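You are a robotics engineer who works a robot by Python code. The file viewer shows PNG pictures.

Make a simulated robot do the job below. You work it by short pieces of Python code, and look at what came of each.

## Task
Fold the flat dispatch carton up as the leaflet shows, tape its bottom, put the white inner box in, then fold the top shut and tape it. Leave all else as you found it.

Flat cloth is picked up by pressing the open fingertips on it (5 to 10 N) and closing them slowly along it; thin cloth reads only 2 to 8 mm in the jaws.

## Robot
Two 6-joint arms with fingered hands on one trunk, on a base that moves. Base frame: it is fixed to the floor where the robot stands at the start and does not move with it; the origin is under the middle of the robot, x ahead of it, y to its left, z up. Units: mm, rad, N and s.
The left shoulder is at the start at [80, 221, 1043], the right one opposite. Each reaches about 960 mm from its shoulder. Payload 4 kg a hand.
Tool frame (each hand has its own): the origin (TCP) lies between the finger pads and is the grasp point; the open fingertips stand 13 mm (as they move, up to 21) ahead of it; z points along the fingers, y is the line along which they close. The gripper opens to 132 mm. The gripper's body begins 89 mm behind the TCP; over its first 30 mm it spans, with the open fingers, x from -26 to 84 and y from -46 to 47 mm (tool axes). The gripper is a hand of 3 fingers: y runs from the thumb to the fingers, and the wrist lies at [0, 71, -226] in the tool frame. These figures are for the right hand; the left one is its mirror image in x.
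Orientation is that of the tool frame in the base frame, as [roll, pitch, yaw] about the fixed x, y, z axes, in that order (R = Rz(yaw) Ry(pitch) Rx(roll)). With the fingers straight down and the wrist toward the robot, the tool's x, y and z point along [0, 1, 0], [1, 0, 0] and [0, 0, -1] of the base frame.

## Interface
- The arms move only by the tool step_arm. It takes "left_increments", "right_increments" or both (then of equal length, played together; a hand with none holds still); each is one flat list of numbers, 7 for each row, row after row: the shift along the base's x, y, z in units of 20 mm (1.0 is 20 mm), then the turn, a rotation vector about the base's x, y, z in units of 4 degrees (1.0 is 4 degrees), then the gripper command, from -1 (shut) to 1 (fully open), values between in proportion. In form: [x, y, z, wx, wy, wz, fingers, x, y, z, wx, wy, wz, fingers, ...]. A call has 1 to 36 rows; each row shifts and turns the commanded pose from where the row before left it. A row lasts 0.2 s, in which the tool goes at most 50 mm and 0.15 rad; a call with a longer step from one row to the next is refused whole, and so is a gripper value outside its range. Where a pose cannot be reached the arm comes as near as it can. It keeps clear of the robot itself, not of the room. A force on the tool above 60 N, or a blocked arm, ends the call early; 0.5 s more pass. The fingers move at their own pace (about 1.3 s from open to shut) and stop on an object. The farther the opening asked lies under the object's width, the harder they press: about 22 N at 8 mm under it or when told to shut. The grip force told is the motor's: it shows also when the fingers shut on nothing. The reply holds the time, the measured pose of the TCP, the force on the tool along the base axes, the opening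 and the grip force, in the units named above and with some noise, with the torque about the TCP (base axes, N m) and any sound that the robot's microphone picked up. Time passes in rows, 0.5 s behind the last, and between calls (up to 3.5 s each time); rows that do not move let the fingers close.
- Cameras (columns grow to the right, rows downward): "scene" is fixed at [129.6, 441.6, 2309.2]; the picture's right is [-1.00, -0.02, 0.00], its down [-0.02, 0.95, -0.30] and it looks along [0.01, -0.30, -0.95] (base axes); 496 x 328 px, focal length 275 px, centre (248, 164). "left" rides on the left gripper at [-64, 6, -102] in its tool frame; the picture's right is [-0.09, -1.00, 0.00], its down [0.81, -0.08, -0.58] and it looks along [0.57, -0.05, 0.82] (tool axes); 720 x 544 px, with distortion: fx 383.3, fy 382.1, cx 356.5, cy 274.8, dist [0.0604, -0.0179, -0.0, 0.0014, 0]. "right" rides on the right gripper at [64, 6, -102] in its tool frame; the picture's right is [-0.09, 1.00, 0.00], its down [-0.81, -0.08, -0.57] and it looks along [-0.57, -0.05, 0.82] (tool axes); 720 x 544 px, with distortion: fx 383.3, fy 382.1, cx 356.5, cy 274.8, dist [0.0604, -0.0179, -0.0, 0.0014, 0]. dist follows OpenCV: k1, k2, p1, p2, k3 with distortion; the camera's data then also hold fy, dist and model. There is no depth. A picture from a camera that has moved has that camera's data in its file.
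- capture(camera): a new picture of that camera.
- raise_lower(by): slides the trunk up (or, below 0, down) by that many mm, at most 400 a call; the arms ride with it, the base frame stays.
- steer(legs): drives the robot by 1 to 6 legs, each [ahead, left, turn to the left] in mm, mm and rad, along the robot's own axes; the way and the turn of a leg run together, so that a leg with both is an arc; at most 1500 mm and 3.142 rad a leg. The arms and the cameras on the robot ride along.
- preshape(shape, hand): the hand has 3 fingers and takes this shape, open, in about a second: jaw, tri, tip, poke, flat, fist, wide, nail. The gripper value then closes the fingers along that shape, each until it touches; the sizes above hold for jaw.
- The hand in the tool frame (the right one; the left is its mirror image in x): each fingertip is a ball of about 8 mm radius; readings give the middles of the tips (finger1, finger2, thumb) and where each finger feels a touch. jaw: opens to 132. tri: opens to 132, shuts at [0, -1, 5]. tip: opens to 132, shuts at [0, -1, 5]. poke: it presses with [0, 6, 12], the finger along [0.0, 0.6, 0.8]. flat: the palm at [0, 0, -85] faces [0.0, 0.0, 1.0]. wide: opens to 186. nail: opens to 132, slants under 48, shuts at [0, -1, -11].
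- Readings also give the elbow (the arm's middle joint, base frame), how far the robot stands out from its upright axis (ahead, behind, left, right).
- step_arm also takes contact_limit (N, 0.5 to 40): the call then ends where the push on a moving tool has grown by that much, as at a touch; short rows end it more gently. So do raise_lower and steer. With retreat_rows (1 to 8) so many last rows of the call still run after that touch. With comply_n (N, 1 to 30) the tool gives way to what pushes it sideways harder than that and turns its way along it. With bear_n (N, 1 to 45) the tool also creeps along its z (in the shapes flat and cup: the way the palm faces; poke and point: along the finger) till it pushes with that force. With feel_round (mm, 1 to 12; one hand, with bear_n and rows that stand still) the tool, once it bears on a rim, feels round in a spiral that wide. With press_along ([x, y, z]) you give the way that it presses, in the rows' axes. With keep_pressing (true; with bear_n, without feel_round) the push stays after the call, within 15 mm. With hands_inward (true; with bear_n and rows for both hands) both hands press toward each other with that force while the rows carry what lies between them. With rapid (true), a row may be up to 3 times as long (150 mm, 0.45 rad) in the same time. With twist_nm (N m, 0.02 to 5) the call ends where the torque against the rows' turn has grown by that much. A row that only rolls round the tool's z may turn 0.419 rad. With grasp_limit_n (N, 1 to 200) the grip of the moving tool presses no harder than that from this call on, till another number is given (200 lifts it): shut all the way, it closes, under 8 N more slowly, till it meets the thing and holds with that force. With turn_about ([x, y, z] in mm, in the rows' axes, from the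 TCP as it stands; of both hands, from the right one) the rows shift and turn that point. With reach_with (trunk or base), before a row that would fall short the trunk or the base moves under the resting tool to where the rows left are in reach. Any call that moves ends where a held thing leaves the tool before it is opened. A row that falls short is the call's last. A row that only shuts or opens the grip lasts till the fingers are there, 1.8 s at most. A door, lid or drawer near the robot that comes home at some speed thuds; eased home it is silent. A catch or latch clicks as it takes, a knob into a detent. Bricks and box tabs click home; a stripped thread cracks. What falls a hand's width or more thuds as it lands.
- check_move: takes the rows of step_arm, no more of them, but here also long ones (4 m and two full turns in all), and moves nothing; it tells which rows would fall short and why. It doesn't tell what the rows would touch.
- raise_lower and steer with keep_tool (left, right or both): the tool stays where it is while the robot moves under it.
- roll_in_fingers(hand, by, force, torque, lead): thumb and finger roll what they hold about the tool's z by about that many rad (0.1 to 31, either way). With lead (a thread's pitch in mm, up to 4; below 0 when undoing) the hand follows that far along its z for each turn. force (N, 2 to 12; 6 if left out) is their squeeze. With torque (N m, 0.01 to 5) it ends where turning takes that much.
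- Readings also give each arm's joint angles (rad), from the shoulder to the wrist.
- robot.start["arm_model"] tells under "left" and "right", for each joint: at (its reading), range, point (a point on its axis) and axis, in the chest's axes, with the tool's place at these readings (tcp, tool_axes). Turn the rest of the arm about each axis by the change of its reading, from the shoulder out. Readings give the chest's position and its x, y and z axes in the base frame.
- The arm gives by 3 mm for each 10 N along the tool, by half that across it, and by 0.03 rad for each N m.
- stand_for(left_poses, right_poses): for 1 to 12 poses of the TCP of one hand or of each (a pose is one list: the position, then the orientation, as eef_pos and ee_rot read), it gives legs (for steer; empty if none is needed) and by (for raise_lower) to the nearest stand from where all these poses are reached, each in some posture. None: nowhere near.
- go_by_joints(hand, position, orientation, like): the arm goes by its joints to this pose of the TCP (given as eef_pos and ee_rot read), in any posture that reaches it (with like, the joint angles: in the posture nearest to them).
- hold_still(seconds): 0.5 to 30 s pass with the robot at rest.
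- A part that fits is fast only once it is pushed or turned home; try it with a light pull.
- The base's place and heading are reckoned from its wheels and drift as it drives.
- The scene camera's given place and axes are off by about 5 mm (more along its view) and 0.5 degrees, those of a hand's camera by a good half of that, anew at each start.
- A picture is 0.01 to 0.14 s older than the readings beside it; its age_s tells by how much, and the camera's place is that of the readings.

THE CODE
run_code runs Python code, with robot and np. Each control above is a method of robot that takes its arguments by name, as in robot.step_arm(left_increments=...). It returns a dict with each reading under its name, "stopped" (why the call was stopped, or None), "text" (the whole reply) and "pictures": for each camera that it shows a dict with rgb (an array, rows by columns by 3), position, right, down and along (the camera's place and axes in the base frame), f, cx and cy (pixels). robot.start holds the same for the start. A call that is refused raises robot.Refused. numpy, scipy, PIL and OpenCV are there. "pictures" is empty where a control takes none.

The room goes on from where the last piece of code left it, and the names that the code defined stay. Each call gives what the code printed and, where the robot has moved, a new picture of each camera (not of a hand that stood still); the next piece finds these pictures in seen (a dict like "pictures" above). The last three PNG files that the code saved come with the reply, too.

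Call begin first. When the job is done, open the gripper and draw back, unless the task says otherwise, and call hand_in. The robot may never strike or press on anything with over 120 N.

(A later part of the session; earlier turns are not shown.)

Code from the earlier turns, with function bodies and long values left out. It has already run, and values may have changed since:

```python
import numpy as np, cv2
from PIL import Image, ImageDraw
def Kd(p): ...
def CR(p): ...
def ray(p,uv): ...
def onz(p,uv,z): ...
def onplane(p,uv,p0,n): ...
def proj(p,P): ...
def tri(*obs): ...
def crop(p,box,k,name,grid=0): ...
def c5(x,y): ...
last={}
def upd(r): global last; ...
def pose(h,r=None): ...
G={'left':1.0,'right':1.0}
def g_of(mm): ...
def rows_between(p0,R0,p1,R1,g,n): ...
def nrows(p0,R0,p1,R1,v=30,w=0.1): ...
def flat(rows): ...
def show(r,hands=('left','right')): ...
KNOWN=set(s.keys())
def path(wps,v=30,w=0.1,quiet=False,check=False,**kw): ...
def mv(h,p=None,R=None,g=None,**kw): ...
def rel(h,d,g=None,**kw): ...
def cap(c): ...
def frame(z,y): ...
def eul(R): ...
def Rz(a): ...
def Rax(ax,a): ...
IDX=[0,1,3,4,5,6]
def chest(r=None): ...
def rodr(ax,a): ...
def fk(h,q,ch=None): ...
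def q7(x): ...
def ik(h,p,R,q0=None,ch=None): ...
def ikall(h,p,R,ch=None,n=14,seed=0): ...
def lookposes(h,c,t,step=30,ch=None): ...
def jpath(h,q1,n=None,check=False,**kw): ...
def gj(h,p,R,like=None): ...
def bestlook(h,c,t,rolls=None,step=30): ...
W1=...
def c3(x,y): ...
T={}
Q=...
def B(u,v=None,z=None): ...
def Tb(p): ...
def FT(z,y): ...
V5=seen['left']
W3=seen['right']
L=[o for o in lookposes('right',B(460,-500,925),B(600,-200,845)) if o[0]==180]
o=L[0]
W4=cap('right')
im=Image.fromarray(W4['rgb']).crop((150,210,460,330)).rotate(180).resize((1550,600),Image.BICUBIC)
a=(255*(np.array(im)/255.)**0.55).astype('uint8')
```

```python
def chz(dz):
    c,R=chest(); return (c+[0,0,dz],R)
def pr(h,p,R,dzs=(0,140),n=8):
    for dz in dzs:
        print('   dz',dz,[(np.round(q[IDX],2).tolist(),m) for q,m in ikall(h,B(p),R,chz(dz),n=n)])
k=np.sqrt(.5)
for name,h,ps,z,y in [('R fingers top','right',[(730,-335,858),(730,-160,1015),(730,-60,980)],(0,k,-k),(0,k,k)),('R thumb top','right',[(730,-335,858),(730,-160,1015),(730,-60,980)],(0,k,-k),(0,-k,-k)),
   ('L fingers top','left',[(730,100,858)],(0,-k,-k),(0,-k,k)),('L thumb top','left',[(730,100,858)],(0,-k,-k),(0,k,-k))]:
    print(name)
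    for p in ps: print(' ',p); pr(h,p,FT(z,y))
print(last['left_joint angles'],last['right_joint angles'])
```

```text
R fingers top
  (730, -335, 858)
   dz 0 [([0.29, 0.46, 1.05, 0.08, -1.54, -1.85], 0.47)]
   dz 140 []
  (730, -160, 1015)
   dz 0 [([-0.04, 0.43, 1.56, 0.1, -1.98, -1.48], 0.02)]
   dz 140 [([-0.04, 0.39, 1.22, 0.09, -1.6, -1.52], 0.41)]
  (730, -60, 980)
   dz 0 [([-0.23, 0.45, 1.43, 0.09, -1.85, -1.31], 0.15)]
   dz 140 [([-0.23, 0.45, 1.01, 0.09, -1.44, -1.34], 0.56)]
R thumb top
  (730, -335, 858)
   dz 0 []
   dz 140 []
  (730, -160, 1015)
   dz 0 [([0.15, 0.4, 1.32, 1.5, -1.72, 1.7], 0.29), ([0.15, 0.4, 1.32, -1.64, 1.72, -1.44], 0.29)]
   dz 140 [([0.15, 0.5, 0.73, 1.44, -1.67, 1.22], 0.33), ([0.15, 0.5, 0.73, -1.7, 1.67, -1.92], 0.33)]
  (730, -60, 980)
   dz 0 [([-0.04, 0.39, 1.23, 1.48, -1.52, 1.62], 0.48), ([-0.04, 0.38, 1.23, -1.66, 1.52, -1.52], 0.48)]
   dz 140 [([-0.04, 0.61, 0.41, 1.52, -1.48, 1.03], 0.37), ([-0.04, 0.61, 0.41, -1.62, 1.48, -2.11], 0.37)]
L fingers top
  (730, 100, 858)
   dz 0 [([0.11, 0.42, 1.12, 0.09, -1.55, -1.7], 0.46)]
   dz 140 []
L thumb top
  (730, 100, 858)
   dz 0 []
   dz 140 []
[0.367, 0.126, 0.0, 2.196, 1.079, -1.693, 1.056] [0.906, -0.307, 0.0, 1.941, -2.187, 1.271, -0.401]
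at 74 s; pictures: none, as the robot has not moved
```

```python
r=rel('right',[0,0,150],quiet=True)
r=upd(robot.raise_lower(by=60)); print(r['chest position'])
RR=FT((0,k,-k),(0,k,k)); RL=FT((0,-k,-k),(0,-k,k))
qR=[q for q,m in ikall('right',B(730,-350,1000),RR) if q[5]<0][0]
qL=[q for q,m in ikall('left',B(730,120,1020),RL) if q[5]<0][0]
print(qR,qL)
jpath('right',qR,check=True,n=8); jpath('left',qL,check=True,n=8)
```

```text
[114.6, -102.2, 1501.9]
[ 0.314  0.458  0.     1.298  0.085 -1.783 -1.858] [ 0.152  0.424  0.     1.411  0.089 -1.85  -1.708]
[ 516. -538. 1159.] wrist [ 305. -593. 1250.] elbow [ 139. -319. 1126.]
[ 582. -599. 1229.] wrist [ 346. -611. 1237.] elbow [ 156. -346. 1126.]
[ 615. -678. 1268.] wrist [ 389. -624. 1226.] elbow [ 178. -370. 1128.]
[ 635. -754. 1246.] wrist [ 435. -631. 1217.] elbow [ 203. -391. 1134.]
[ 655. -785. 1164.] wrist [ 482. -632. 1212.] elbow [ 231. -408. 1142.]
[ 675. -742. 1062.] wrist [ 529. -627. 1208.] elbow [ 260. -420. 1153.]
[ 676. -628.  994.] wrist [ 576. -616. 1208.] elbow [ 291. -428. 1167.]
[ 644. -491. 1000.] wrist [ 622. -598. 1209.] elbow [ 322. -431. 1183.]
[ 778.   28. 1215.] wrist [ 615.  155. 1329.] elbow [ 331.  114. 1139.]
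[ 801.   19. 1199.] wrist [ 640.  148. 1315.] elbow [ 345.  113. 1143.]
[ 815.    3. 1179.] wrist [ 665.  139. 1300.] elbow [ 358.  111. 1147.]
[ 819.  -15. 1152.] wrist [ 688.  129. 1286.] elbow [ 371.  109. 1152.]
[ 812.  -31. 1120.] wrist [ 709.  117. 1272.] elbow [ 384.  105. 1157.]
[ 795.  -41. 1084.] wrist [ 728.  105. 1258.] elbow [ 397.  101. 1163.]
[ 769.  -42. 1049.] wrist [ 746.   91. 1243.] elbow [ 410.   97. 1170.]
[ 739.  -31. 1020.] wrist [ 761.   77. 1229.] elbow [ 422.   91. 1176.]
at 77 s; pictures: scene, right, left
```

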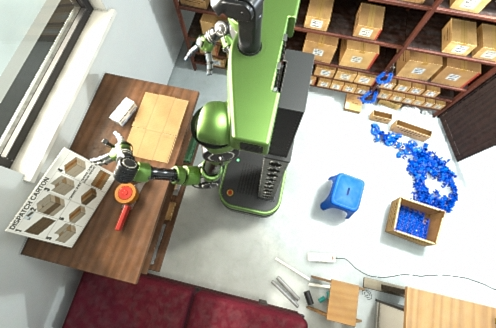

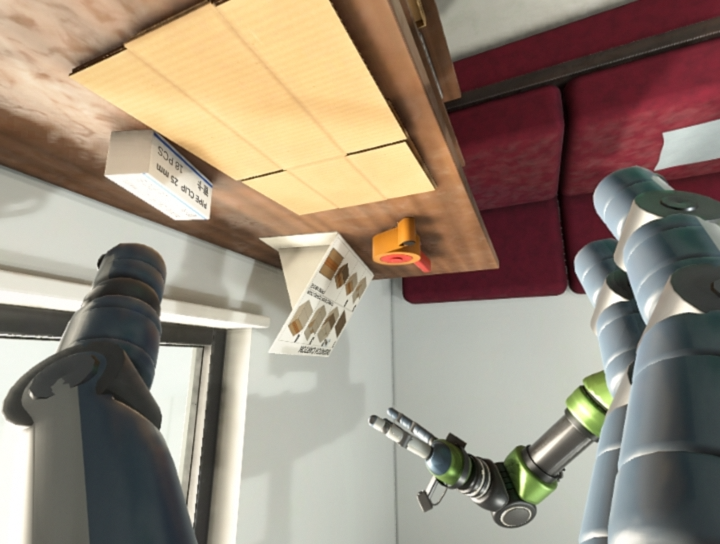

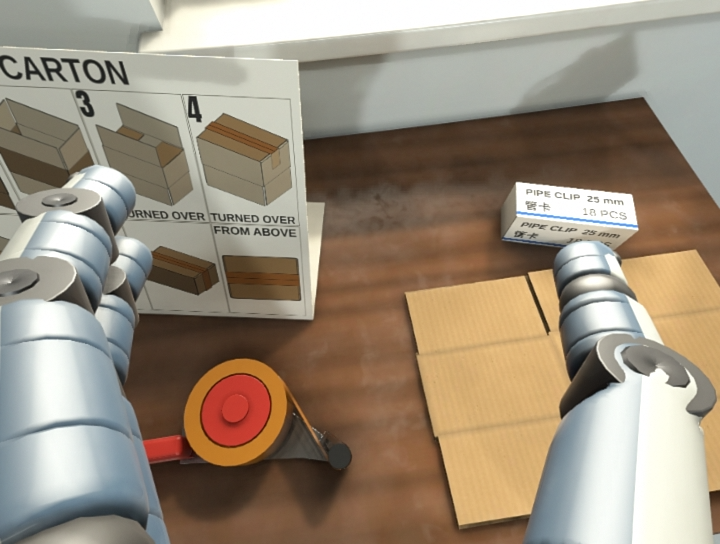

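```python
r=jpath('right',qR,v=40,w=0.13); print(r['right_joint angles'])
ims=[]
for sh in ['tip','tri','poke','flat','fist','jaw']:
    r=upd(robot.preshape(shape=sh,hand='left')); print(sh,r['left_fingertips'],r['left_opening'])
    ims.append(cv2.resize(cap('left')['rgb'],(480,363)))
Image.fromarray(np.vstack([np.hstack(ims[:3]),np.hstack(ims[3:])])).save('a.png')
```

```text
right pos [ 642.5 -490.   998.1] rot [2.356 0.001 2.941] F [-0.3, -0.2, 0.5] open 131.9 gf 0.0
  > right joints allow a turn about the tool's z of: [0.349, -1.222]
  > stops so far: 1
[0.316, 0.445, 0.0, 1.325, 0.086, -1.792, -1.864]
tip [[-11.6, 74.2, 4.6], [12.5, 73.5, 4.8], [-0.5, -75.0, 3.7]] 131.7
tri [[-11.6, 74.2, 4.6], [12.5, 73.5, 4.8], [-0.5, -75.0, 3.7]] 131.7
poke [[-12.5, 13.7, -20.5], [12.1, 13.2, -19.7], [-0.2, 25.0, -11.5]] 0.0
flat [[-11.5, 13.7, 14.2], [12.7, 12.4, 15.6], [-0.3, 21.0, 3.4]] 0.0
fist [[-12.5, -35.9, -75.5], [12.7, -36.1, -74.4], [0.1, 0.7, 7.3]] 0.0
jaw [[-12.3, -46.1, -32.0], [11.6, -46.4, -31.7], [0.2, -32.0, 13.9]] 0.0
at 93 s; pictures: scene, right, left, a.png
```

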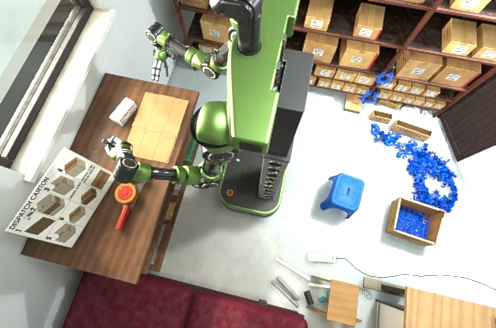

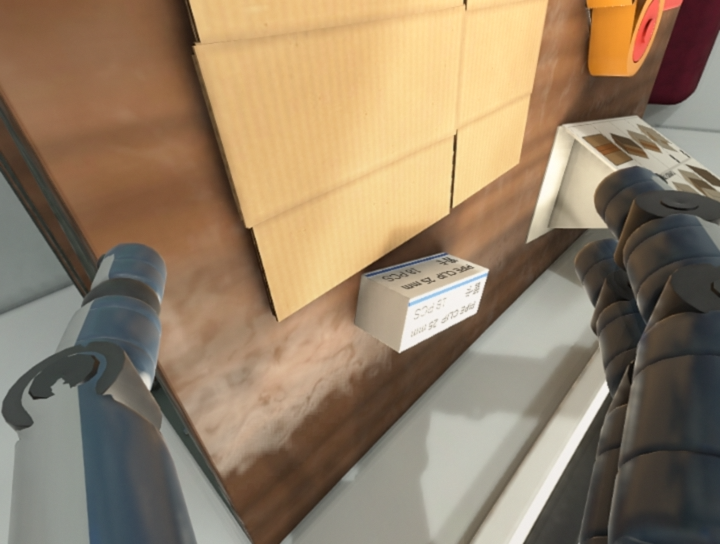

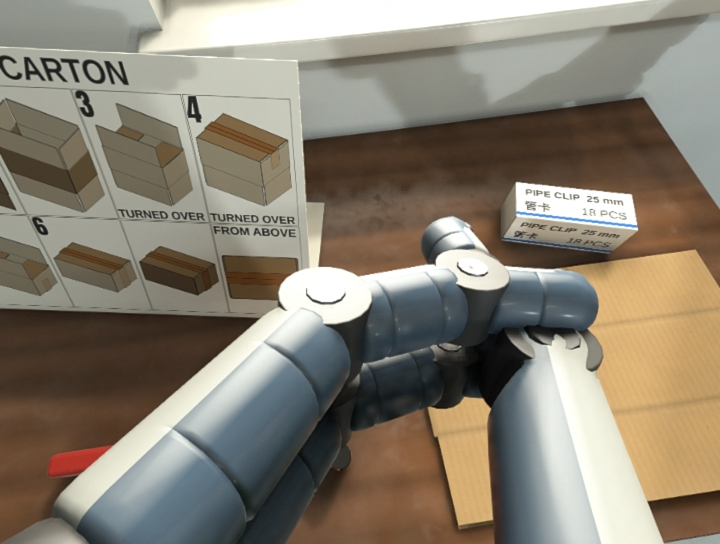

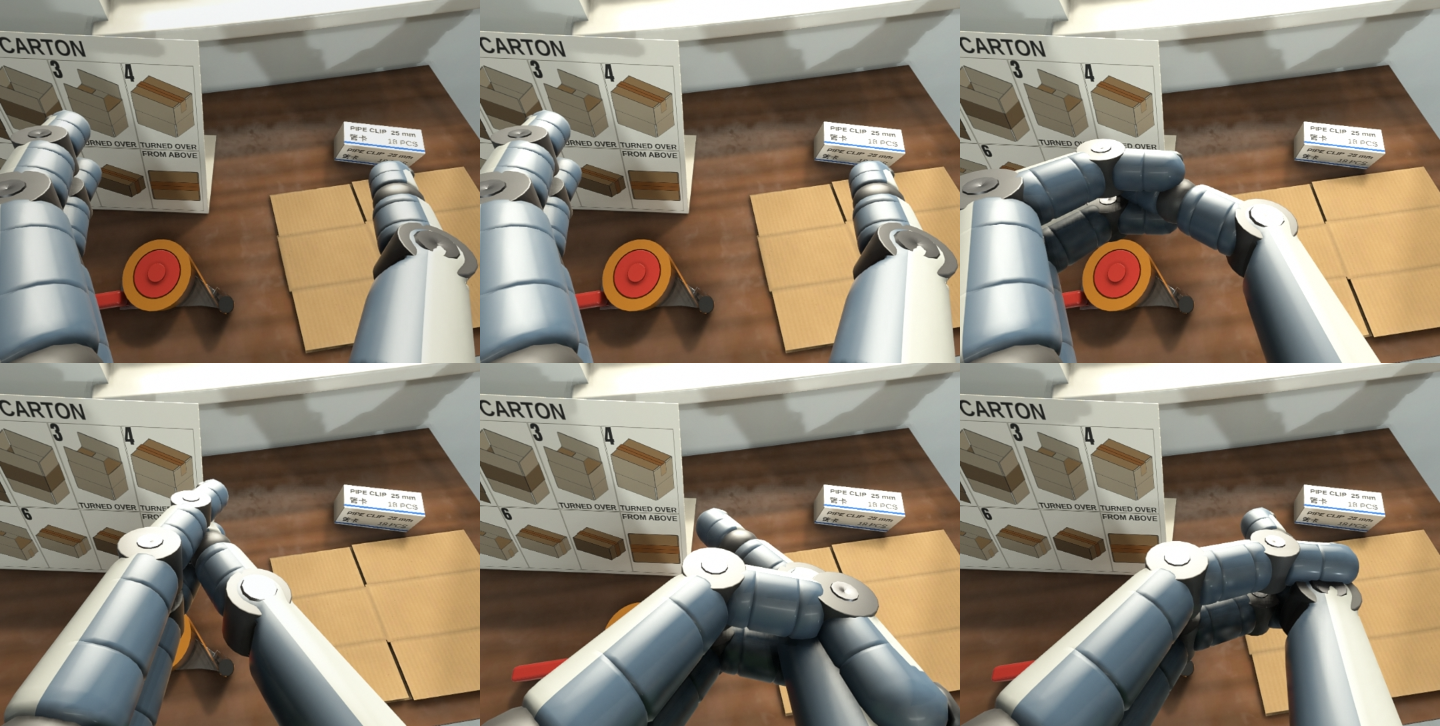

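```python
def grip(h,g,n=2,**kw):
    r=upd(robot.step_arm(**{h+'_increments':[0,0,0,0,0,0,float(g)]*n},**kw)); G[h]=g
    print(h,'open',r[h+'_opening'],'gf',r[h+'_finger_force'],r[h+'_fingertips'],'F',r[h+'_wrist_force'],r['stopped']); return r
r=grip('left',1,8); print(r['text'])
```

```text
left open 0.0 gf 0.0 [[-12.5, -46.4, -30.0], [12.0, -46.3, -29.7], [-0.3, -30.6, 12.8]] F [-0.1, 0.8, -0.1] None
time: 97.3
left_eef_pos: [749.0, 26.2, 1224.6]
left_ee_rot: [2.969, 1.054, 2.589]
left_wrist_force: [-0.1, 0.8, -0.1]
left_mean force: [0.07, 0.16, 0.03]
left_ft_torque: [0.01, 0.02, 0.02]
left_opening: 0.0
left_finger_force: 0.0
left_shape: jaw
left_fingertips: [[-12.5, -46.4, -30.0], [12.0, -46.3, -29.7], [-0.3, -30.6, 12.8]]
left_joint angles: [0.367, 0.124, 0.0, 2.204, 1.08, -1.696, 1.061]
left_elbow: [322.4, 115.0, 1132.5]
right_eef_pos: [642.7, -490.3, 998.1]
right_ee_rot: [2.355, 0.0, 2.941]
right_wrist_force: [-0.3, -0.4, 0.5]
right_mean force: [0.1, 0.08, -0.12]
right_ft_torque: [-0.01, 0.0, -0.02]
right_opening: 131.9
right_finger_force: 0.0
right_shape: jaw
right_fingertips: [[11.9, 73.8, 5.3], [-12.5, 73.7, 4.5], [-0.4, -74.9, 3.4]]
right_joint angles: [0.318, 0.447, 0.0, 1.323, 0.087, -1.792, -1.864]
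right_elbow: [320.8, -428.2, 1177.8]
left joints allow a turn about the tool's z of: [0.524, -1.745]
trunk travel left (down, up): [-756.0, 84.0]
robot x, y, heading: [112.7, -98.6, -0.196]
stands out: [644.0, 290.0, 410.0, 441.0]
chest position: [116.1, -102.7, 1500.8]
chest axes: [[0.981, -0.1938, -0.0025], [0.1938, 0.981, 0.0002], [0.0024, -0.0007, 1.0]]
stops so far: 1
at 97 s; pictures: scene
```

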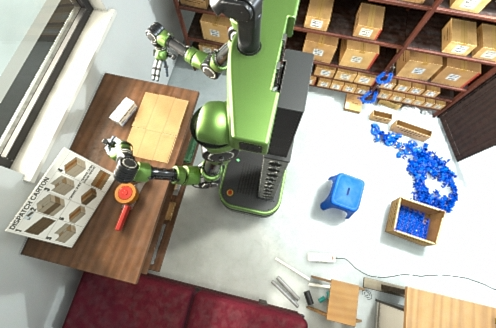

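```python
for sh in ['flat','jaw']:
    r=upd(robot.preshape(shape=sh,hand='left')); r=upd(robot.hold_still(seconds=1.0)); print(sh,r['left_fingertips'],r['left_opening'])
Image.fromarray(cap('left')['rgb']).save('a.png')
```

```text
flat [[-12.0, 1.6, 11.8], [12.4, 1.7, 12.7], [0.0, 15.5, 4.9]] 125.9
jaw [[-11.4, 73.6, 4.2], [13.0, 73.8, 5.1], [0.2, -75.2, 4.0]] 131.9
at 103 s; pictures: scene, left, a.png
```

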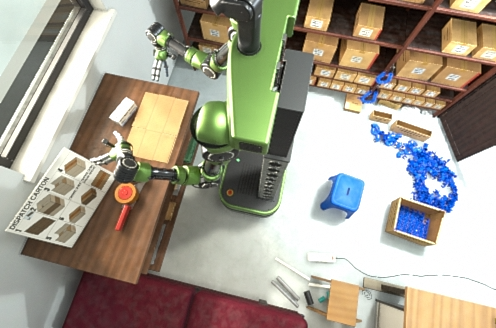

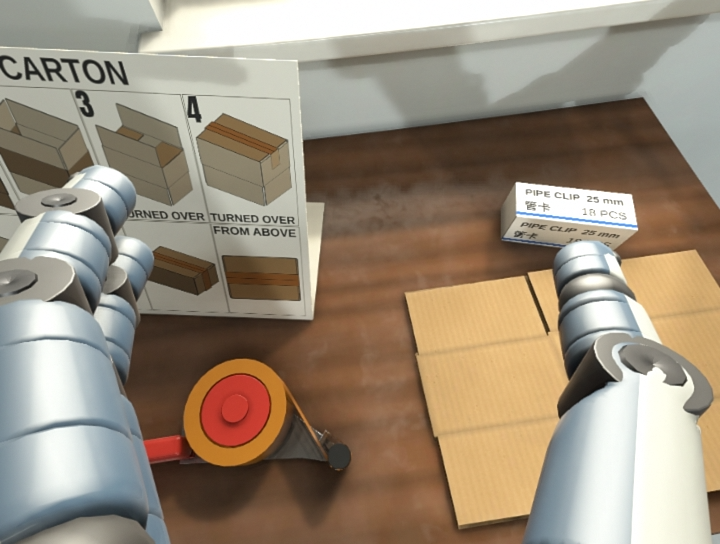

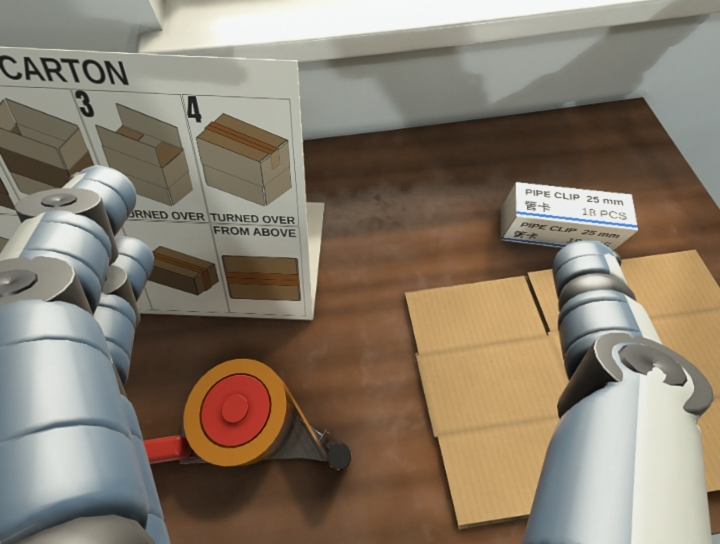

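```python
def tips(h,r=None):
    r=r or last; p,R=pose(h,r)
    return np.array([Tb(p+R@np.array(t)) for t in r[h+'_fingertips']])
def TP(h): return Tb(pose(h)[0])
def Fm(h,r=None):
    r=r or last; return Tb(r.get(h+'_mean force',r[h+'_wrist_force']))
def tilt(h,a):  # fingers on top, pointing toward the other hand, a = deg below horizontal
    c,s_=np.cos(np.radians(a)),np.sin(np.radians(a)); sg=1 if h=='right' else -1
    return FT((0,sg*c,-s_),(0,sg*s_,c))
r=grip('right',-1,3)
r=upd(robot.preshape(shape='flat',hand='left')); r=upd(robot.hold_still(seconds=1.5)); print(r['left_fingertips'])
q,e,m=ik('left',B(730,130,960),tilt('left',60),qL); print(q,e,m)
jpath('left',qL,check=True,n=4)
r=jpath('left',qL); print(tips('left'),r['left_fingertips'])
```

```text
right open 0.0 gf 22.2 [[12.7, 3.1, 4.8], [-11.7, 3.3, 3.8], [-0.4, -0.3, 1.0]] F [0.3, -0.1, -0.4] None
[[-12.0, 24.9, 15.8], [11.5, 24.9, 15.6], [0.8, 22.9, 0.3]]
[ 0.061  0.393  0.     1.35  -0.176 -1.729 -1.671] 4.00140275096669e-13 0.2783600996918334
[ 802.   18. 1198.] wrist [ 641.  147. 1313.] elbow [ 345.  112. 1141.]
[ 820.  -15. 1150.] wrist [ 688.  128. 1285.] elbow [ 372.  108. 1150.]
[ 796.  -42. 1082.] wrist [ 729.  104. 1256.] elbow [ 398.  101. 1162.]
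[ 740.  -31. 1018.] wrist [ 763.   76. 1228.] elbow [ 423.   91. 1175.]
left pos [ 737.   -29.5 1018.3] rot [ 2.358  0.    -0.205] F [0.0, -0.3, 0.2] open 0.0 gf 0.0
  > left joints allow a turn about the tool's z of: [1.396, -0.175]
  > stops so far: 1
[[ 715.447   92.211 1024.259]
 [ 739.147   91.908 1024.824]
 [ 728.456  104.133 1034.251]] [[-12.2, 24.3, 15.8], [11.5, 24.9, 15.6], [0.8, 22.9, 0.3]]
at 120 s; pictures: scene, right, left
```

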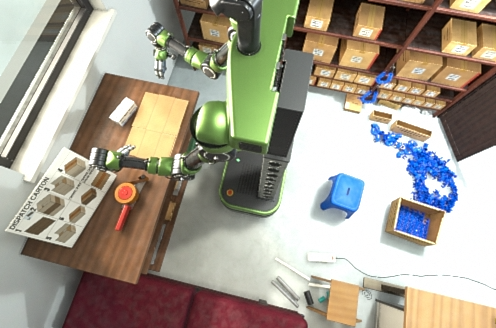

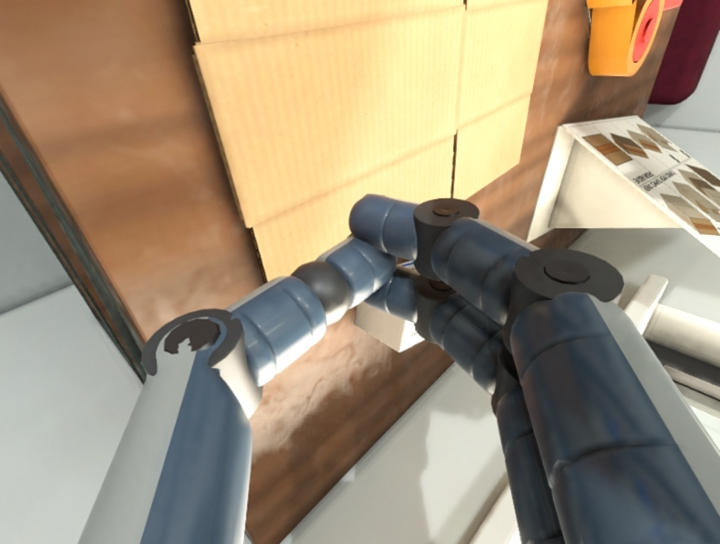

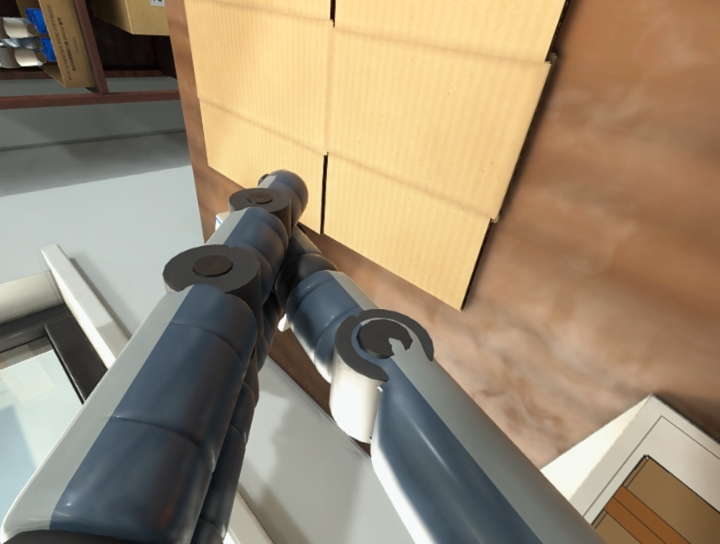

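```python
pl,pr_=seen['left'],seen['right']
print('A',Tb(onz(pl,(551,58),845)),Tb(onz(pl,(498,221),845)),Tb(onz(pl,(463,309),845)))
print('C',Tb(onz(pr_,(193,47),854)),Tb(onz(pr_,(244,228),854)),Tb(onz(pr_,(277,321),854)))
def tiploc(h,idx=(0,1)): return np.mean([last[h+'_fingertips'][i] for i in idx],axis=0)
def at_tip(h,P,R,off): return B(P)-R@off
offL=tiploc('left'); R=tilt('left',70)
print(ik('left',at_tip('left',(730,120,850),R,offL),R))
r=mv('left',at_tip('left',(730,120,890),R,offL),R); print(tips('left'))
r=rel('left',[0,0,-60],v=4,contact_limit=3); print(tips('left'))
```

```text
A [681.328  92.693 845.   ] [779.139  95.071 845.   ] [862.136  91.231 845.   ]
C [ 676.995 -316.477  854.   ] [ 778.22  -318.375  854.   ] [ 863.617 -313.841  854.   ]
(array([ 0.019,  0.417,  0.   ,  1.024, -0.352, -1.44 , -1.553]), 4.2396669873949183e-13, 0.567338041327891)
left pos [747.   -2.8 895.9] rot [ 2.793  0.002 -0.207] F [0.1, -0.2, 0.4] open 0.0 gf 0.1
  > left joints allow a turn about the tool's z of: [1.222, -2.269]
  > stops so far: 1
[[719.755 120.539 889.375]
 [743.455 119.977 889.721]
 [732.802 127.113 903.439]]
STOPPED: stopped in row 13 (left hand): the force on the tool changed by as much as was asked; the commanded pose now lies on the row's line, as far along as the tool got
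left pos [747.7  -3.3 852.7] rot [ 2.787  0.    -0.207] F [-1.2, 0.5, 2.6] open 0.0 gf 0.0
  > left joints allow a turn about the tool's z of: [1.222, -0.873]
  > stops so far: 1
  > stopped in row 13 (left hand): the force on the tool changed by as much as was asked; the commanded pose now lies on the row's line, as far along as the tool got
[[720.555 120.153 846.32 ]
 [744.254 119.593 846.716]
 [733.574 126.811 860.37 ]]
at 124 s; pictures: scene, left
```

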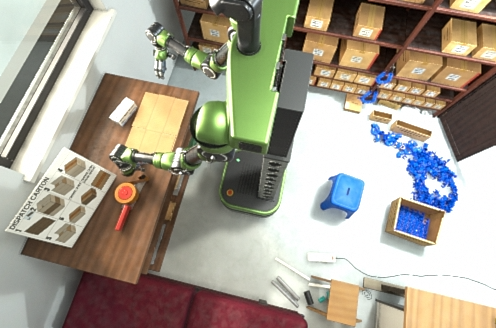

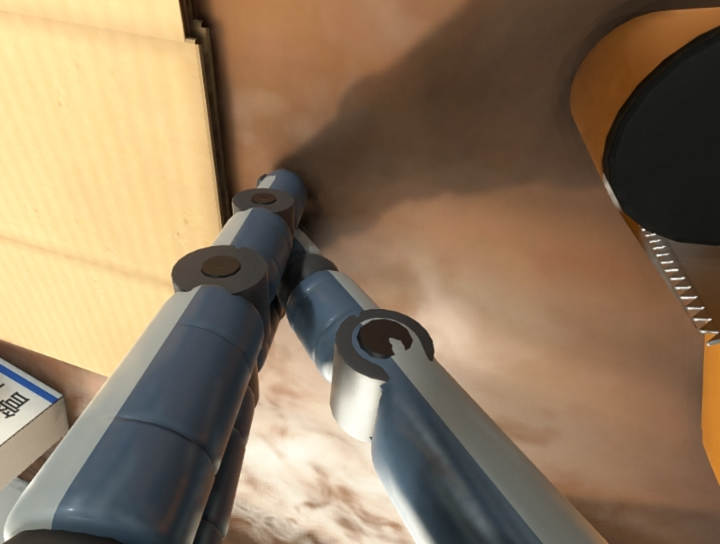

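```python
ZT=839.0
offL=tiploc('left')
r=mv('left',at_tip('left',(730,118,848.5),R,offL),R,quiet=True); print(tips('left'))
r=mv('left',at_tip('left',(730,47,848.5),R,offL),R,v=5,contact_limit=5); print(tips('left'))
pr_=cap('right'); Image.fromarray(pr_['rgb']).save('a.png')
```

```text
[[718.699 117.338 849.717]
 [742.091 118.475 849.825]
 [730.894 123.936 863.386]]
left pos [729.8 -74.6 854. ] rot [ 2.792  0.001 -0.205] F [-0.5, 1.2, 1.0] open 0.0 gf 0.1
  > left joints allow a turn about the tool's z of: [1.396, -1.047]
  > stops so far: 1
[[717.835  45.294 847.688]
 [741.236  46.198 847.861]
 [730.054  51.865 861.349]]
at 128 s; pictures: scene, left, a.png
```

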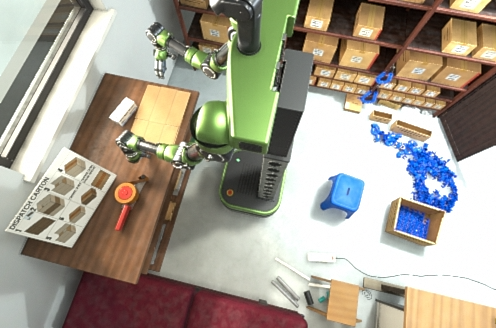

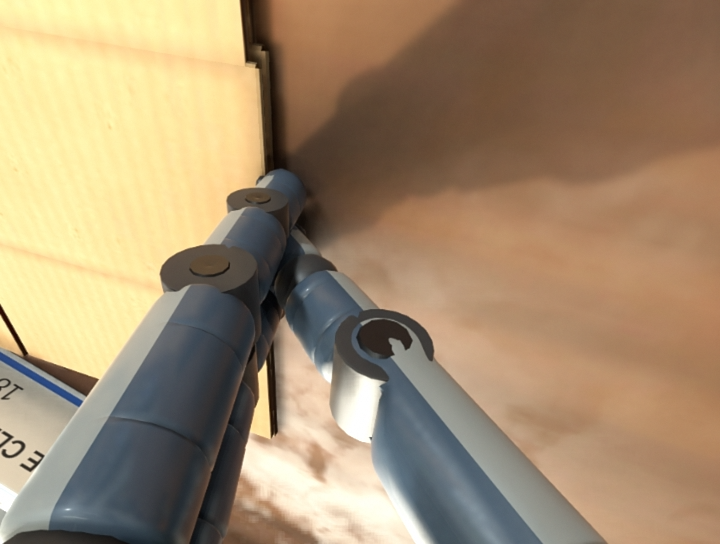

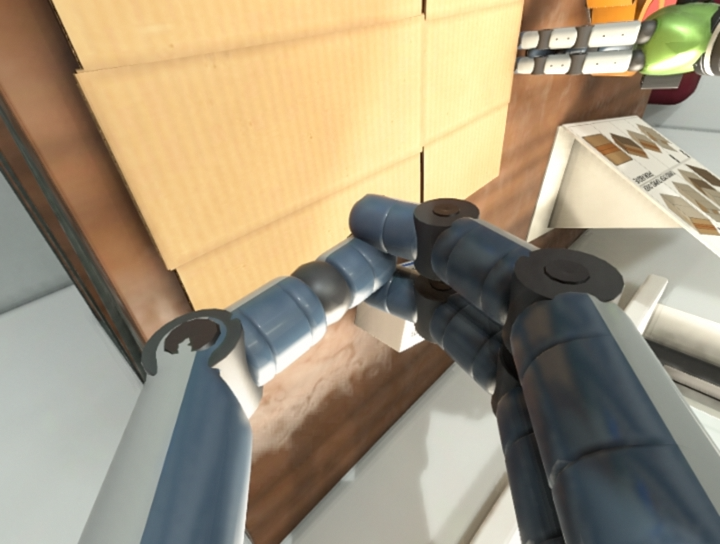

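```python
def intool(h,p,uv,x):
    o,v=ray(p,uv); P,R=pose(h); o=R.T@(o-P); v=R.T@v; return o+v*(x-o[0])/v[0]
print('C',Tb(onz(pr_,(76,71),854)),Tb(onz(pr_,(167,270),854)))
r=grip('right',g_of(3),4); pr_=cap('right')
print('thumb joint',intool('right',seen['right'],(190,340),11),'finger joints',intool('right',seen['right'],(447,212),21),intool('right',seen['right'],(567,273),22))
print('open: thumb joint',intool('right',{**seen['right']},(65,373),11),'finger joints',intool('right',seen['right'],(680,204),21))
```

```text
C [ 680.645 -369.184  854.   ] [ 784.311 -370.081  854.   ]
right open 2.1 gf 0.0 [[11.8, 8.6, 4.7], [-11.6, 8.4, 5.7], [0.1, -10.7, 4.7]] F [0.0, 0.2, -0.1] None
thumb joint [ 11.    -32.074 -41.946] finger joints [ 21.     24.798 -14.13 ] [ 22.     39.631 -43.289]
open: thumb joint [ 11.    -53.577 -48.419] finger joints [ 21.     72.616 -20.29 ]
at 130 s; pictures: scene
```

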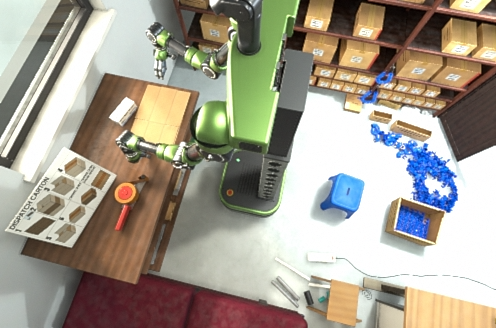

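```python
offL=tiploc('left'); RL=tilt('left',45)
r=path({'left':[(at_tip('left',(730,50,851),R,offL),R),(at_tip('left',(730,50,851),RL,offL),RL)]}); 
r=mv('left',at_tip('left',(730,47,847.5),RL,offL),RL,v=3,quiet=True);print(tips('left'),Fm('left'))
offT=tiploc('right',(2,))
r=path({'right':[(at_tip('right',(731,-410,900),RR,offT),RR),(at_tip('right',(731,-405,860),RR,offT),RR)]},quiet=True); print(tips('right'))
r=mv('right',at_tip('right',(731,-400,849.5),RR,offT),RR,v=3,contact_limit=3); print(tips('right'))
```

```text
left pos [730.8 -70.8 843.6] rot [ 2.355 -0.001 -0.209] F [0.4, 0.7, 1.0] open 0.0 gf 0.1
  > left joints allow a turn about the tool's z of: [1.047, -0.524]
  > stops so far: 1
[[716.421  47.498 848.7  ]
 [739.824  48.352 848.533]
 [728.634  59.214 858.327]] [ 0.064 -0.804  0.8  ]
[[ 718.864 -388.335  871.313]
 [ 742.369 -389.289  871.805]
 [ 730.836 -403.79   856.697]]
right pos [ 635.6 -536.6  862.8] rot [2.365 0.    2.933] F [0.3, -0.2, -0.1] open 2.1 gf 0.0
  > right joints allow a turn about the tool's z of: [0.175, -0.873]
  > stops so far: 1
[[ 719.26  -385.161  866.377]
 [ 742.755 -386.321  866.881]
 [ 731.091 -400.897  851.948]]
at 135 s; pictures: scene, right, left
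```

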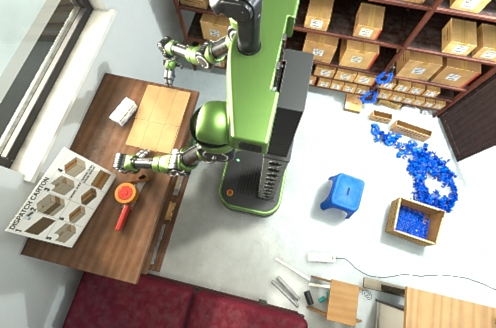

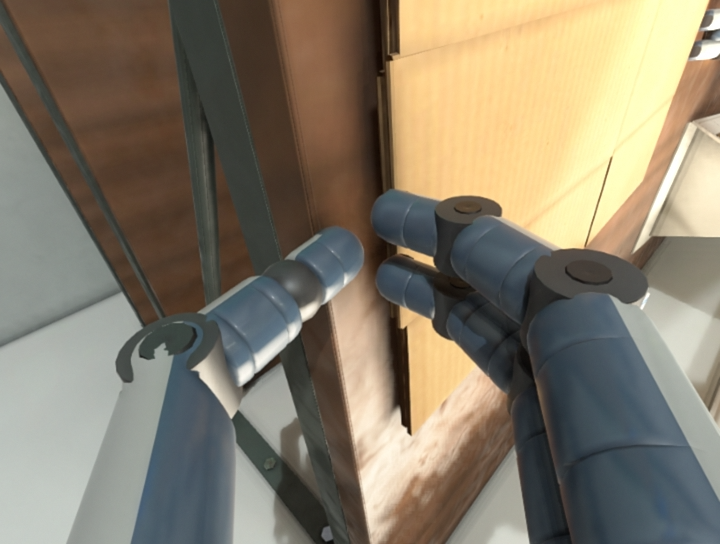

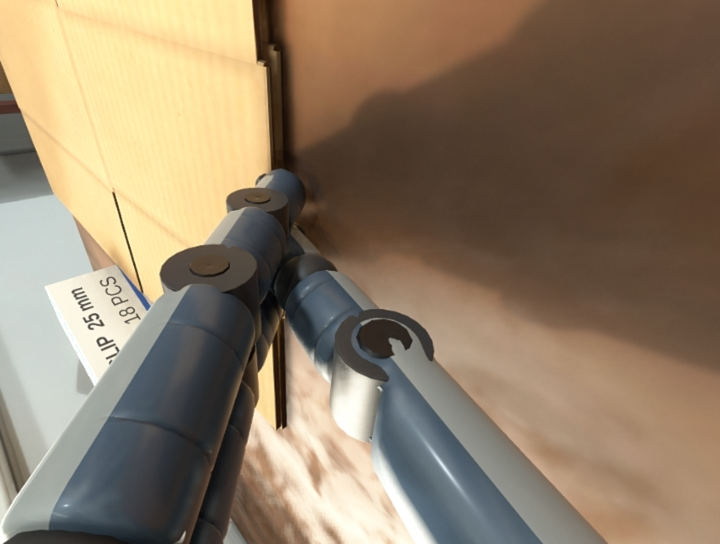

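```python
def step(h,d,n=1,still=2,g=None,w=None,**kw):
    d=B(d)/n/20.; g=G[h] if g is None else g
    ww=[0,0,0] if w is None else list(B(w)/n/4.)
    rows=[list(d)+ww+[g]]*n+[[0,0,0,0,0,0,g]]*still
    r=upd(robot.step_arm(**{h+'_increments':flat(rows)},**kw)); G[h]=g
    if r['stopped']: print('STOP',r['stopped'][:110])
    for l in r['text'].split('\n'):
        kk=l.split(':')[0]
        if kk not in KNOWN and not any(x in kk for x in ('mean force','joints allow','stops so far','stopped in','at ')): print('  >',l)
    return r
def st(): 
    print('R',tips('right').mean(0),Fm('right'),last['right_opening'],'| L',tips('left')[:2].mean(0),Fm('left'))
step('right',(0,0,-3.3)); st()
step('right',(0,16,0),n=4); st()
for i in range(5):
    step('right',(0,2.5,0)); st()
    if abs(Fm('right')[1])>3: break
```

```text
> right_touch: [-, -, [-0.6, -15.4, 11.9]]
R [ 731.523 -391.61   857.653] [-0.416  0.036 -0.03 ] 2.1 | L [728.065  47.709 848.716] [-0.732  0.328  0.13 ]
  > right_touch: [-, -, [0.9, -17.0, 11.4]]
R [ 729.22  -375.098  859.367] [ 0.252 -0.081  0.25 ] 2.8 | L [728.163  47.729 848.716] [-0.191  0.185  0.33 ]
  > right_touch: [-, -, [0.1, -16.8, 11.1]]
R [ 729.132 -373.687  858.867] [0.091 0.152 0.64 ] 2.8 | L [728.065  47.709 848.716] [-0.211 -0.411 -0.14 ]
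  > right_touch: [-, -, [0.4, -15.1, 11.6]]
R [ 730.017 -371.053  858.467] [-0.175  0.056  0.62 ] 2.8 | L [728.163  47.729 848.716] [ 0.167  0.178 -0.01 ]
  > right_touch: [-, -, [-0.2, -8.0, 10.8]]
R [ 731.379 -367.709  858.367] [-0.104 -1.717  1.2  ] 2.8 | L [728.044  48.024 848.516] [-0.317  1.333  0.51 ]
  > right_touch: [-, -, [-0.3, -9.0, 8.7]]
R [ 731.499 -368.201  858.555] [-0.13  -5.439  2.06 ] 2.4 | L [728.119  48.435 848.616] [0.123 3.549 1.34 ]
at 140 s; pictures: scene, right
```

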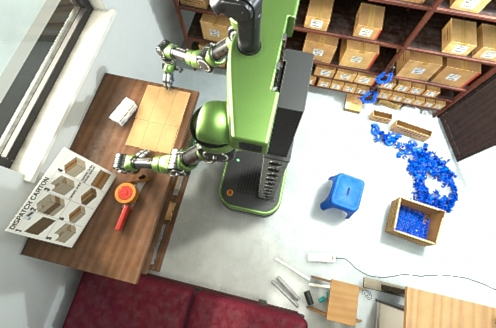

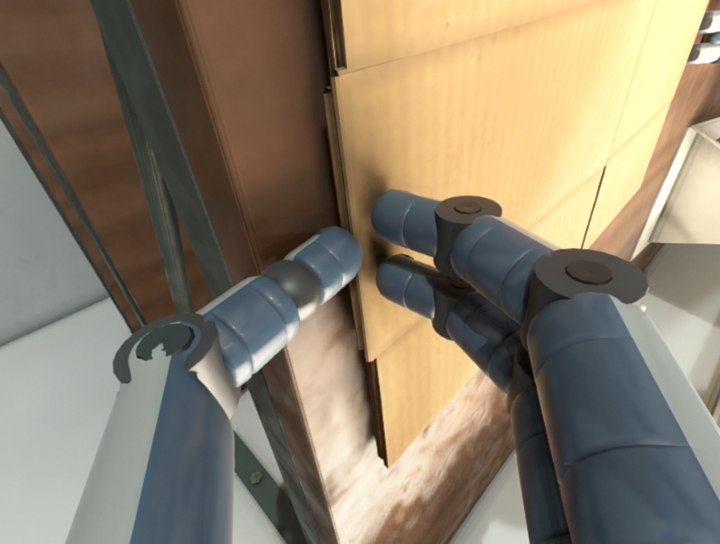

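```python
Wd=165.
def arc(t0,t1,extra=0):
    a,b=np.radians(t0),np.radians(t1)
    return np.array([0,Wd*(np.cos(a)-np.cos(b))+extra,Wd*(np.sin(b)-np.sin(a))])
th=3
for t,ex in [(4.5,1.0),(6,0.5),(8,0.5),(11,0),(14,0),(18,0)]:
    step('right',arc(th,t,ex),n=2); th=t; print(th,end=' '); st()
    if np.linalg.norm(Fm('right'))>18: break
Image.fromarray(cap('left')['rgb']).save('a.png')
```

```text
> right_touch: [-, -, [-0.6, -7.2, 8.6]]
4.5 R [ 731.65  -366.436  863.04 ] [-0.186 -4.675 -0.6  ] 4.4 | L [728.694  48.694 848.509] [-0.267  4.346  1.59 ]
  > right_touch: [-, -, [0.2, -5.7, 8.9]]
6 R [ 731.538 -365.364  866.886] [-0.111 -6.763 -0.26 ] 2.7 | L [728.738  49.224 848.709] [-0.11   6.003  1.8  ]
  > right_touch: [-, -, [0.0, -6.6, 9.3]]
8 R [ 731.069 -364.79   872.278] [-0.235 -6.656 -0.1  ] 2.7 | L [729.693  49.837 847.594] [-0.099  6.148  1.62 ]
  > right_touch: [-, -, [-0.1, -5.6, 9.2]]
11 R [ 730.804 -363.518  882.572] [ 0.086 -7.223 -0.32 ] 2.7 | L [729.75   50.053 847.694] [0.075 7.184 1.97 ]
  > right_touch: [-, -, [0.2, -7.2, 9.1]]
14 R [ 730.222 -361.963  889.999] [-0.419 -7.246  0.16 ] 2.9 | L [729.73   50.151 847.694] [-0.253  6.841  1.87 ]
  > right_touch: [-, -, [0.1, -7.3, 9.3]]
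18 R [ 730.47  -357.628  901.062] [ 0.298 -8.394  0.84 ] 3.1 | L [729.702  50.132 847.709] [-0.128  7.52   2.01 ]
at 146 s; pictures: scene, right, a.png
```

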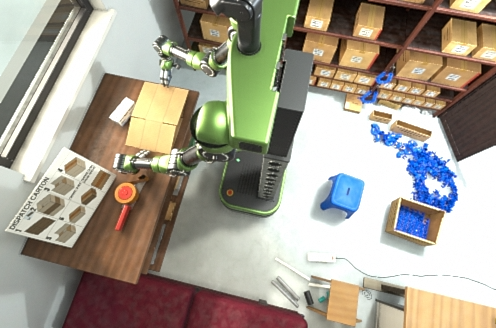

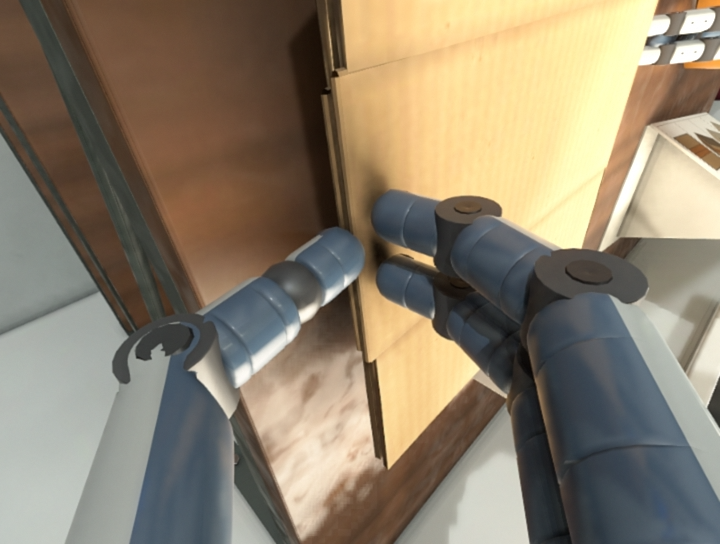

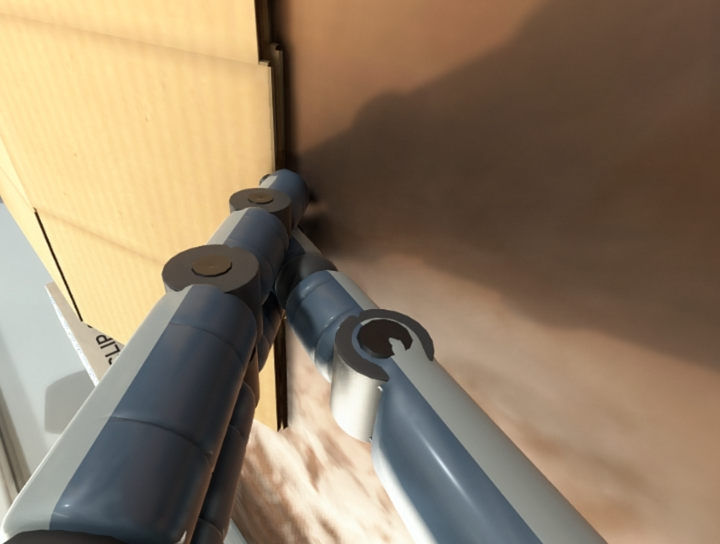

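```python
for t in [23,28,34,40,46,53,60]:
    step('right',arc(th,t),n=3); th=t; print(th,end=' '); st()
    if np.linalg.norm(Fm('right'))>18 or np.linalg.norm(Fm('right'))<0.8: break
Image.fromarray(cap('left')['rgb']).save('a.png')
```

```text
> right_touch: [-, -, [-0.5, -6.6, 10.1]]
23 R [ 730.43  -353.946  914.354] [ 0.376 -7.929  1.65 ] 2.0 | L [729.932  50.886 846.702] [-0.194  7.394  1.   ]
  > right_touch: [-, -, [0.5, -8.2, 10.6]]
28 R [ 730.841 -347.02   927.053] [-0.317 -8.235  1.79 ] 3.8 | L [729.065  51.566 846.664] [0.014 7.478 1.01 ]
  > right_touch: [-, -, [0.9, -9.2, 10.0]]
34 R [ 730.196 -339.649  943.722] [  0.064 -11.057   3.87 ] 2.8 | L [730.764  51.998 847.51 ] [0.083 8.33  0.86 ]
  > right_touch: [-, -, [-0.1, -8.6, 11.0]]
40 R [ 732.071 -329.557  958.31 ] [ -0.616 -10.932   6.12 ] 2.3 | L [730.625  52.173 847.51 ] [0.144 8.23  0.73 ]
  > right_touch: [-, -, [-0.6, -7.7, 9.6]]
46 R [ 732.032 -316.911  972.736] [ -1.249 -11.819   8.79 ] 3.2 | L [730.487  52.349 847.51 ] [0.124 9.115 0.9  ]
  > right_touch: [-, -, [0.6, -8.8, 10.3]]
53 R [ 730.758 -302.041  985.741] [ -0.573 -10.3     9.07 ] 2.1 | L [730.57   52.604 846.697] [-0.087  8.509  0.63 ]
  > right_touch: [-, -, [-0.1, -7.1, 10.5]]
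60 R [ 730.524 -284.962  999.203] [ -0.535 -10.139  12.74 ] 2.5 | L [729.698  53.247 847.274] [0.425 8.993 0.38 ]
at 155 s; pictures: scene, right, a.png
```

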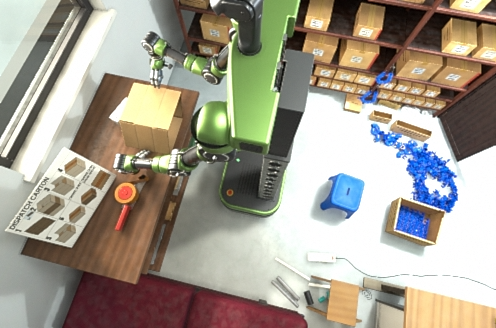

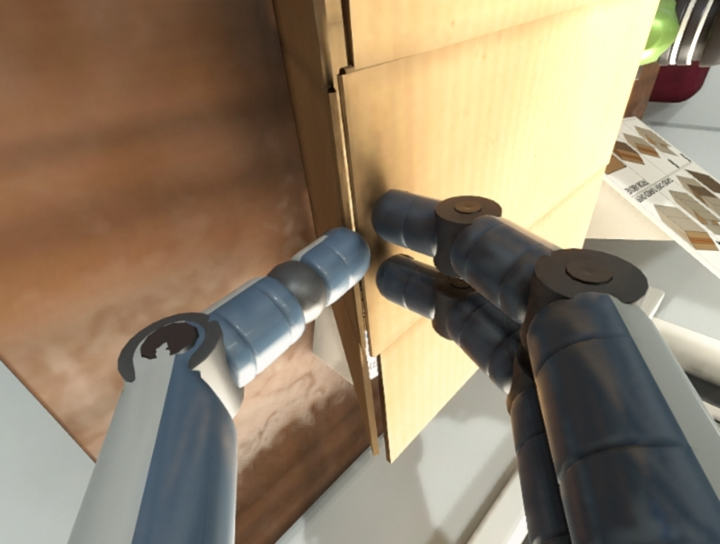

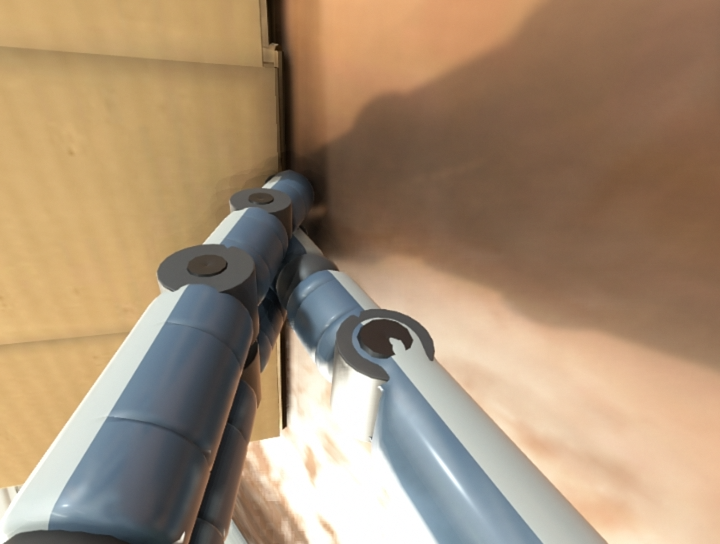

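```python
def tang(t):
    F=Fm('right'); a=np.radians(t); return -(F[1]*np.sin(a)+F[2]*np.cos(a))
def adv(t,n=3):
    global th
    F=Fm('right'); a=np.radians(th); phi=np.arctan2(165*np.sin(a),249+165*np.cos(a))
    ex=F[2]-(-F[1]*np.tan(phi)+2.0); c=np.clip(0.2*ex,-1.5,2.0)
    step('right',arc(th,t)+c*np.array([0,-np.cos(a),np.sin(a)]),n=n); th=t; print(th,'Ft %.2f'%tang(th),end=' '); st()
for t in [63,68,74,80,86,91,95]:
    adv(t)
    if np.linalg.norm(Fm('right'))>20 or np.linalg.norm(Fm('right'))<0.8: break
Image.fromarray(cap('left')['rgb']).save('a.png')
```

```text
> right_touch: [-, -, [0.5, -9.7, 11.1]]
63 Ft 2.76 R [ 730.396 -277.773 1004.34 ] [ -0.661 -10.124  13.8  ] 2.5 | L [729.6    53.227 847.274] [0.62  9.238 0.2  ]
  > right_touch: [[12.1, 8.8, 13.8], [-10.8, 9.0, 14.1], [0.0, -10.5, 8.6]]
68 Ft 1.66 R [ 729.588 -263.005 1003.839] [-0.019 -3.507  4.25 ] 4.5 | L [728.913  50.027 845.684] [-0.055  5.146  0.3  ]
  > right_touch: [[11.9, 11.4, 14.7], [-11.6, 11.6, 14.7], [-0.3, -6.9, 7.3]]
74 Ft 1.15 R [ 730.279 -244.483 1011.479] [-0.476 -2.386  4.15 ] 4.4 | L [728.836  49.909 845.584] [0.511 4.14  0.22 ]
  > right_touch: [[12.4, 7.6, 13.8], [-10.9, 7.8, 13.8], [0.4, -4.2, 8.0]]
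80 Ft 1.33 R [ 729.241 -228.586 1019.171] [-0.64  -2.828  8.4  ] 3.1 | L [728.564  49.848 845.684] [0.09  4.298 0.04 ]
  > right_touch: [[13.0, 4.2, 13.3], [-10.0, 3.1, 12.0], [-0.2, -4.0, 11.1]]
86 Ft 1.10 R [ 731.002 -213.854 1021.012] [-0.345 -2.032 13.35 ] 2.6 | L [728.414  49.931 845.81 ] [0.54  3.604 0.26 ]
  > right_touch: [[12.1, 6.9, 14.6], -, -]
91 Ft 0.86 R [ 730.641 -198.146 1020.857] [-0.375 -0.803  3.31 ] 3.0 | L [728.759  49.503 845.611] [0.04  2.418 0.54 ]
  > right_touch: [-, -, [0.0, -6.3, 10.2]]
95 Ft 0.68 R [ 730.887 -187.435 1019.432] [ 0.053 -0.602  0.95 ] 3.5 | L [727.853  49.099 846.684] [-0.302  1.214  0.29 ]
at 165 s; pictures: scene, right, a.png
```

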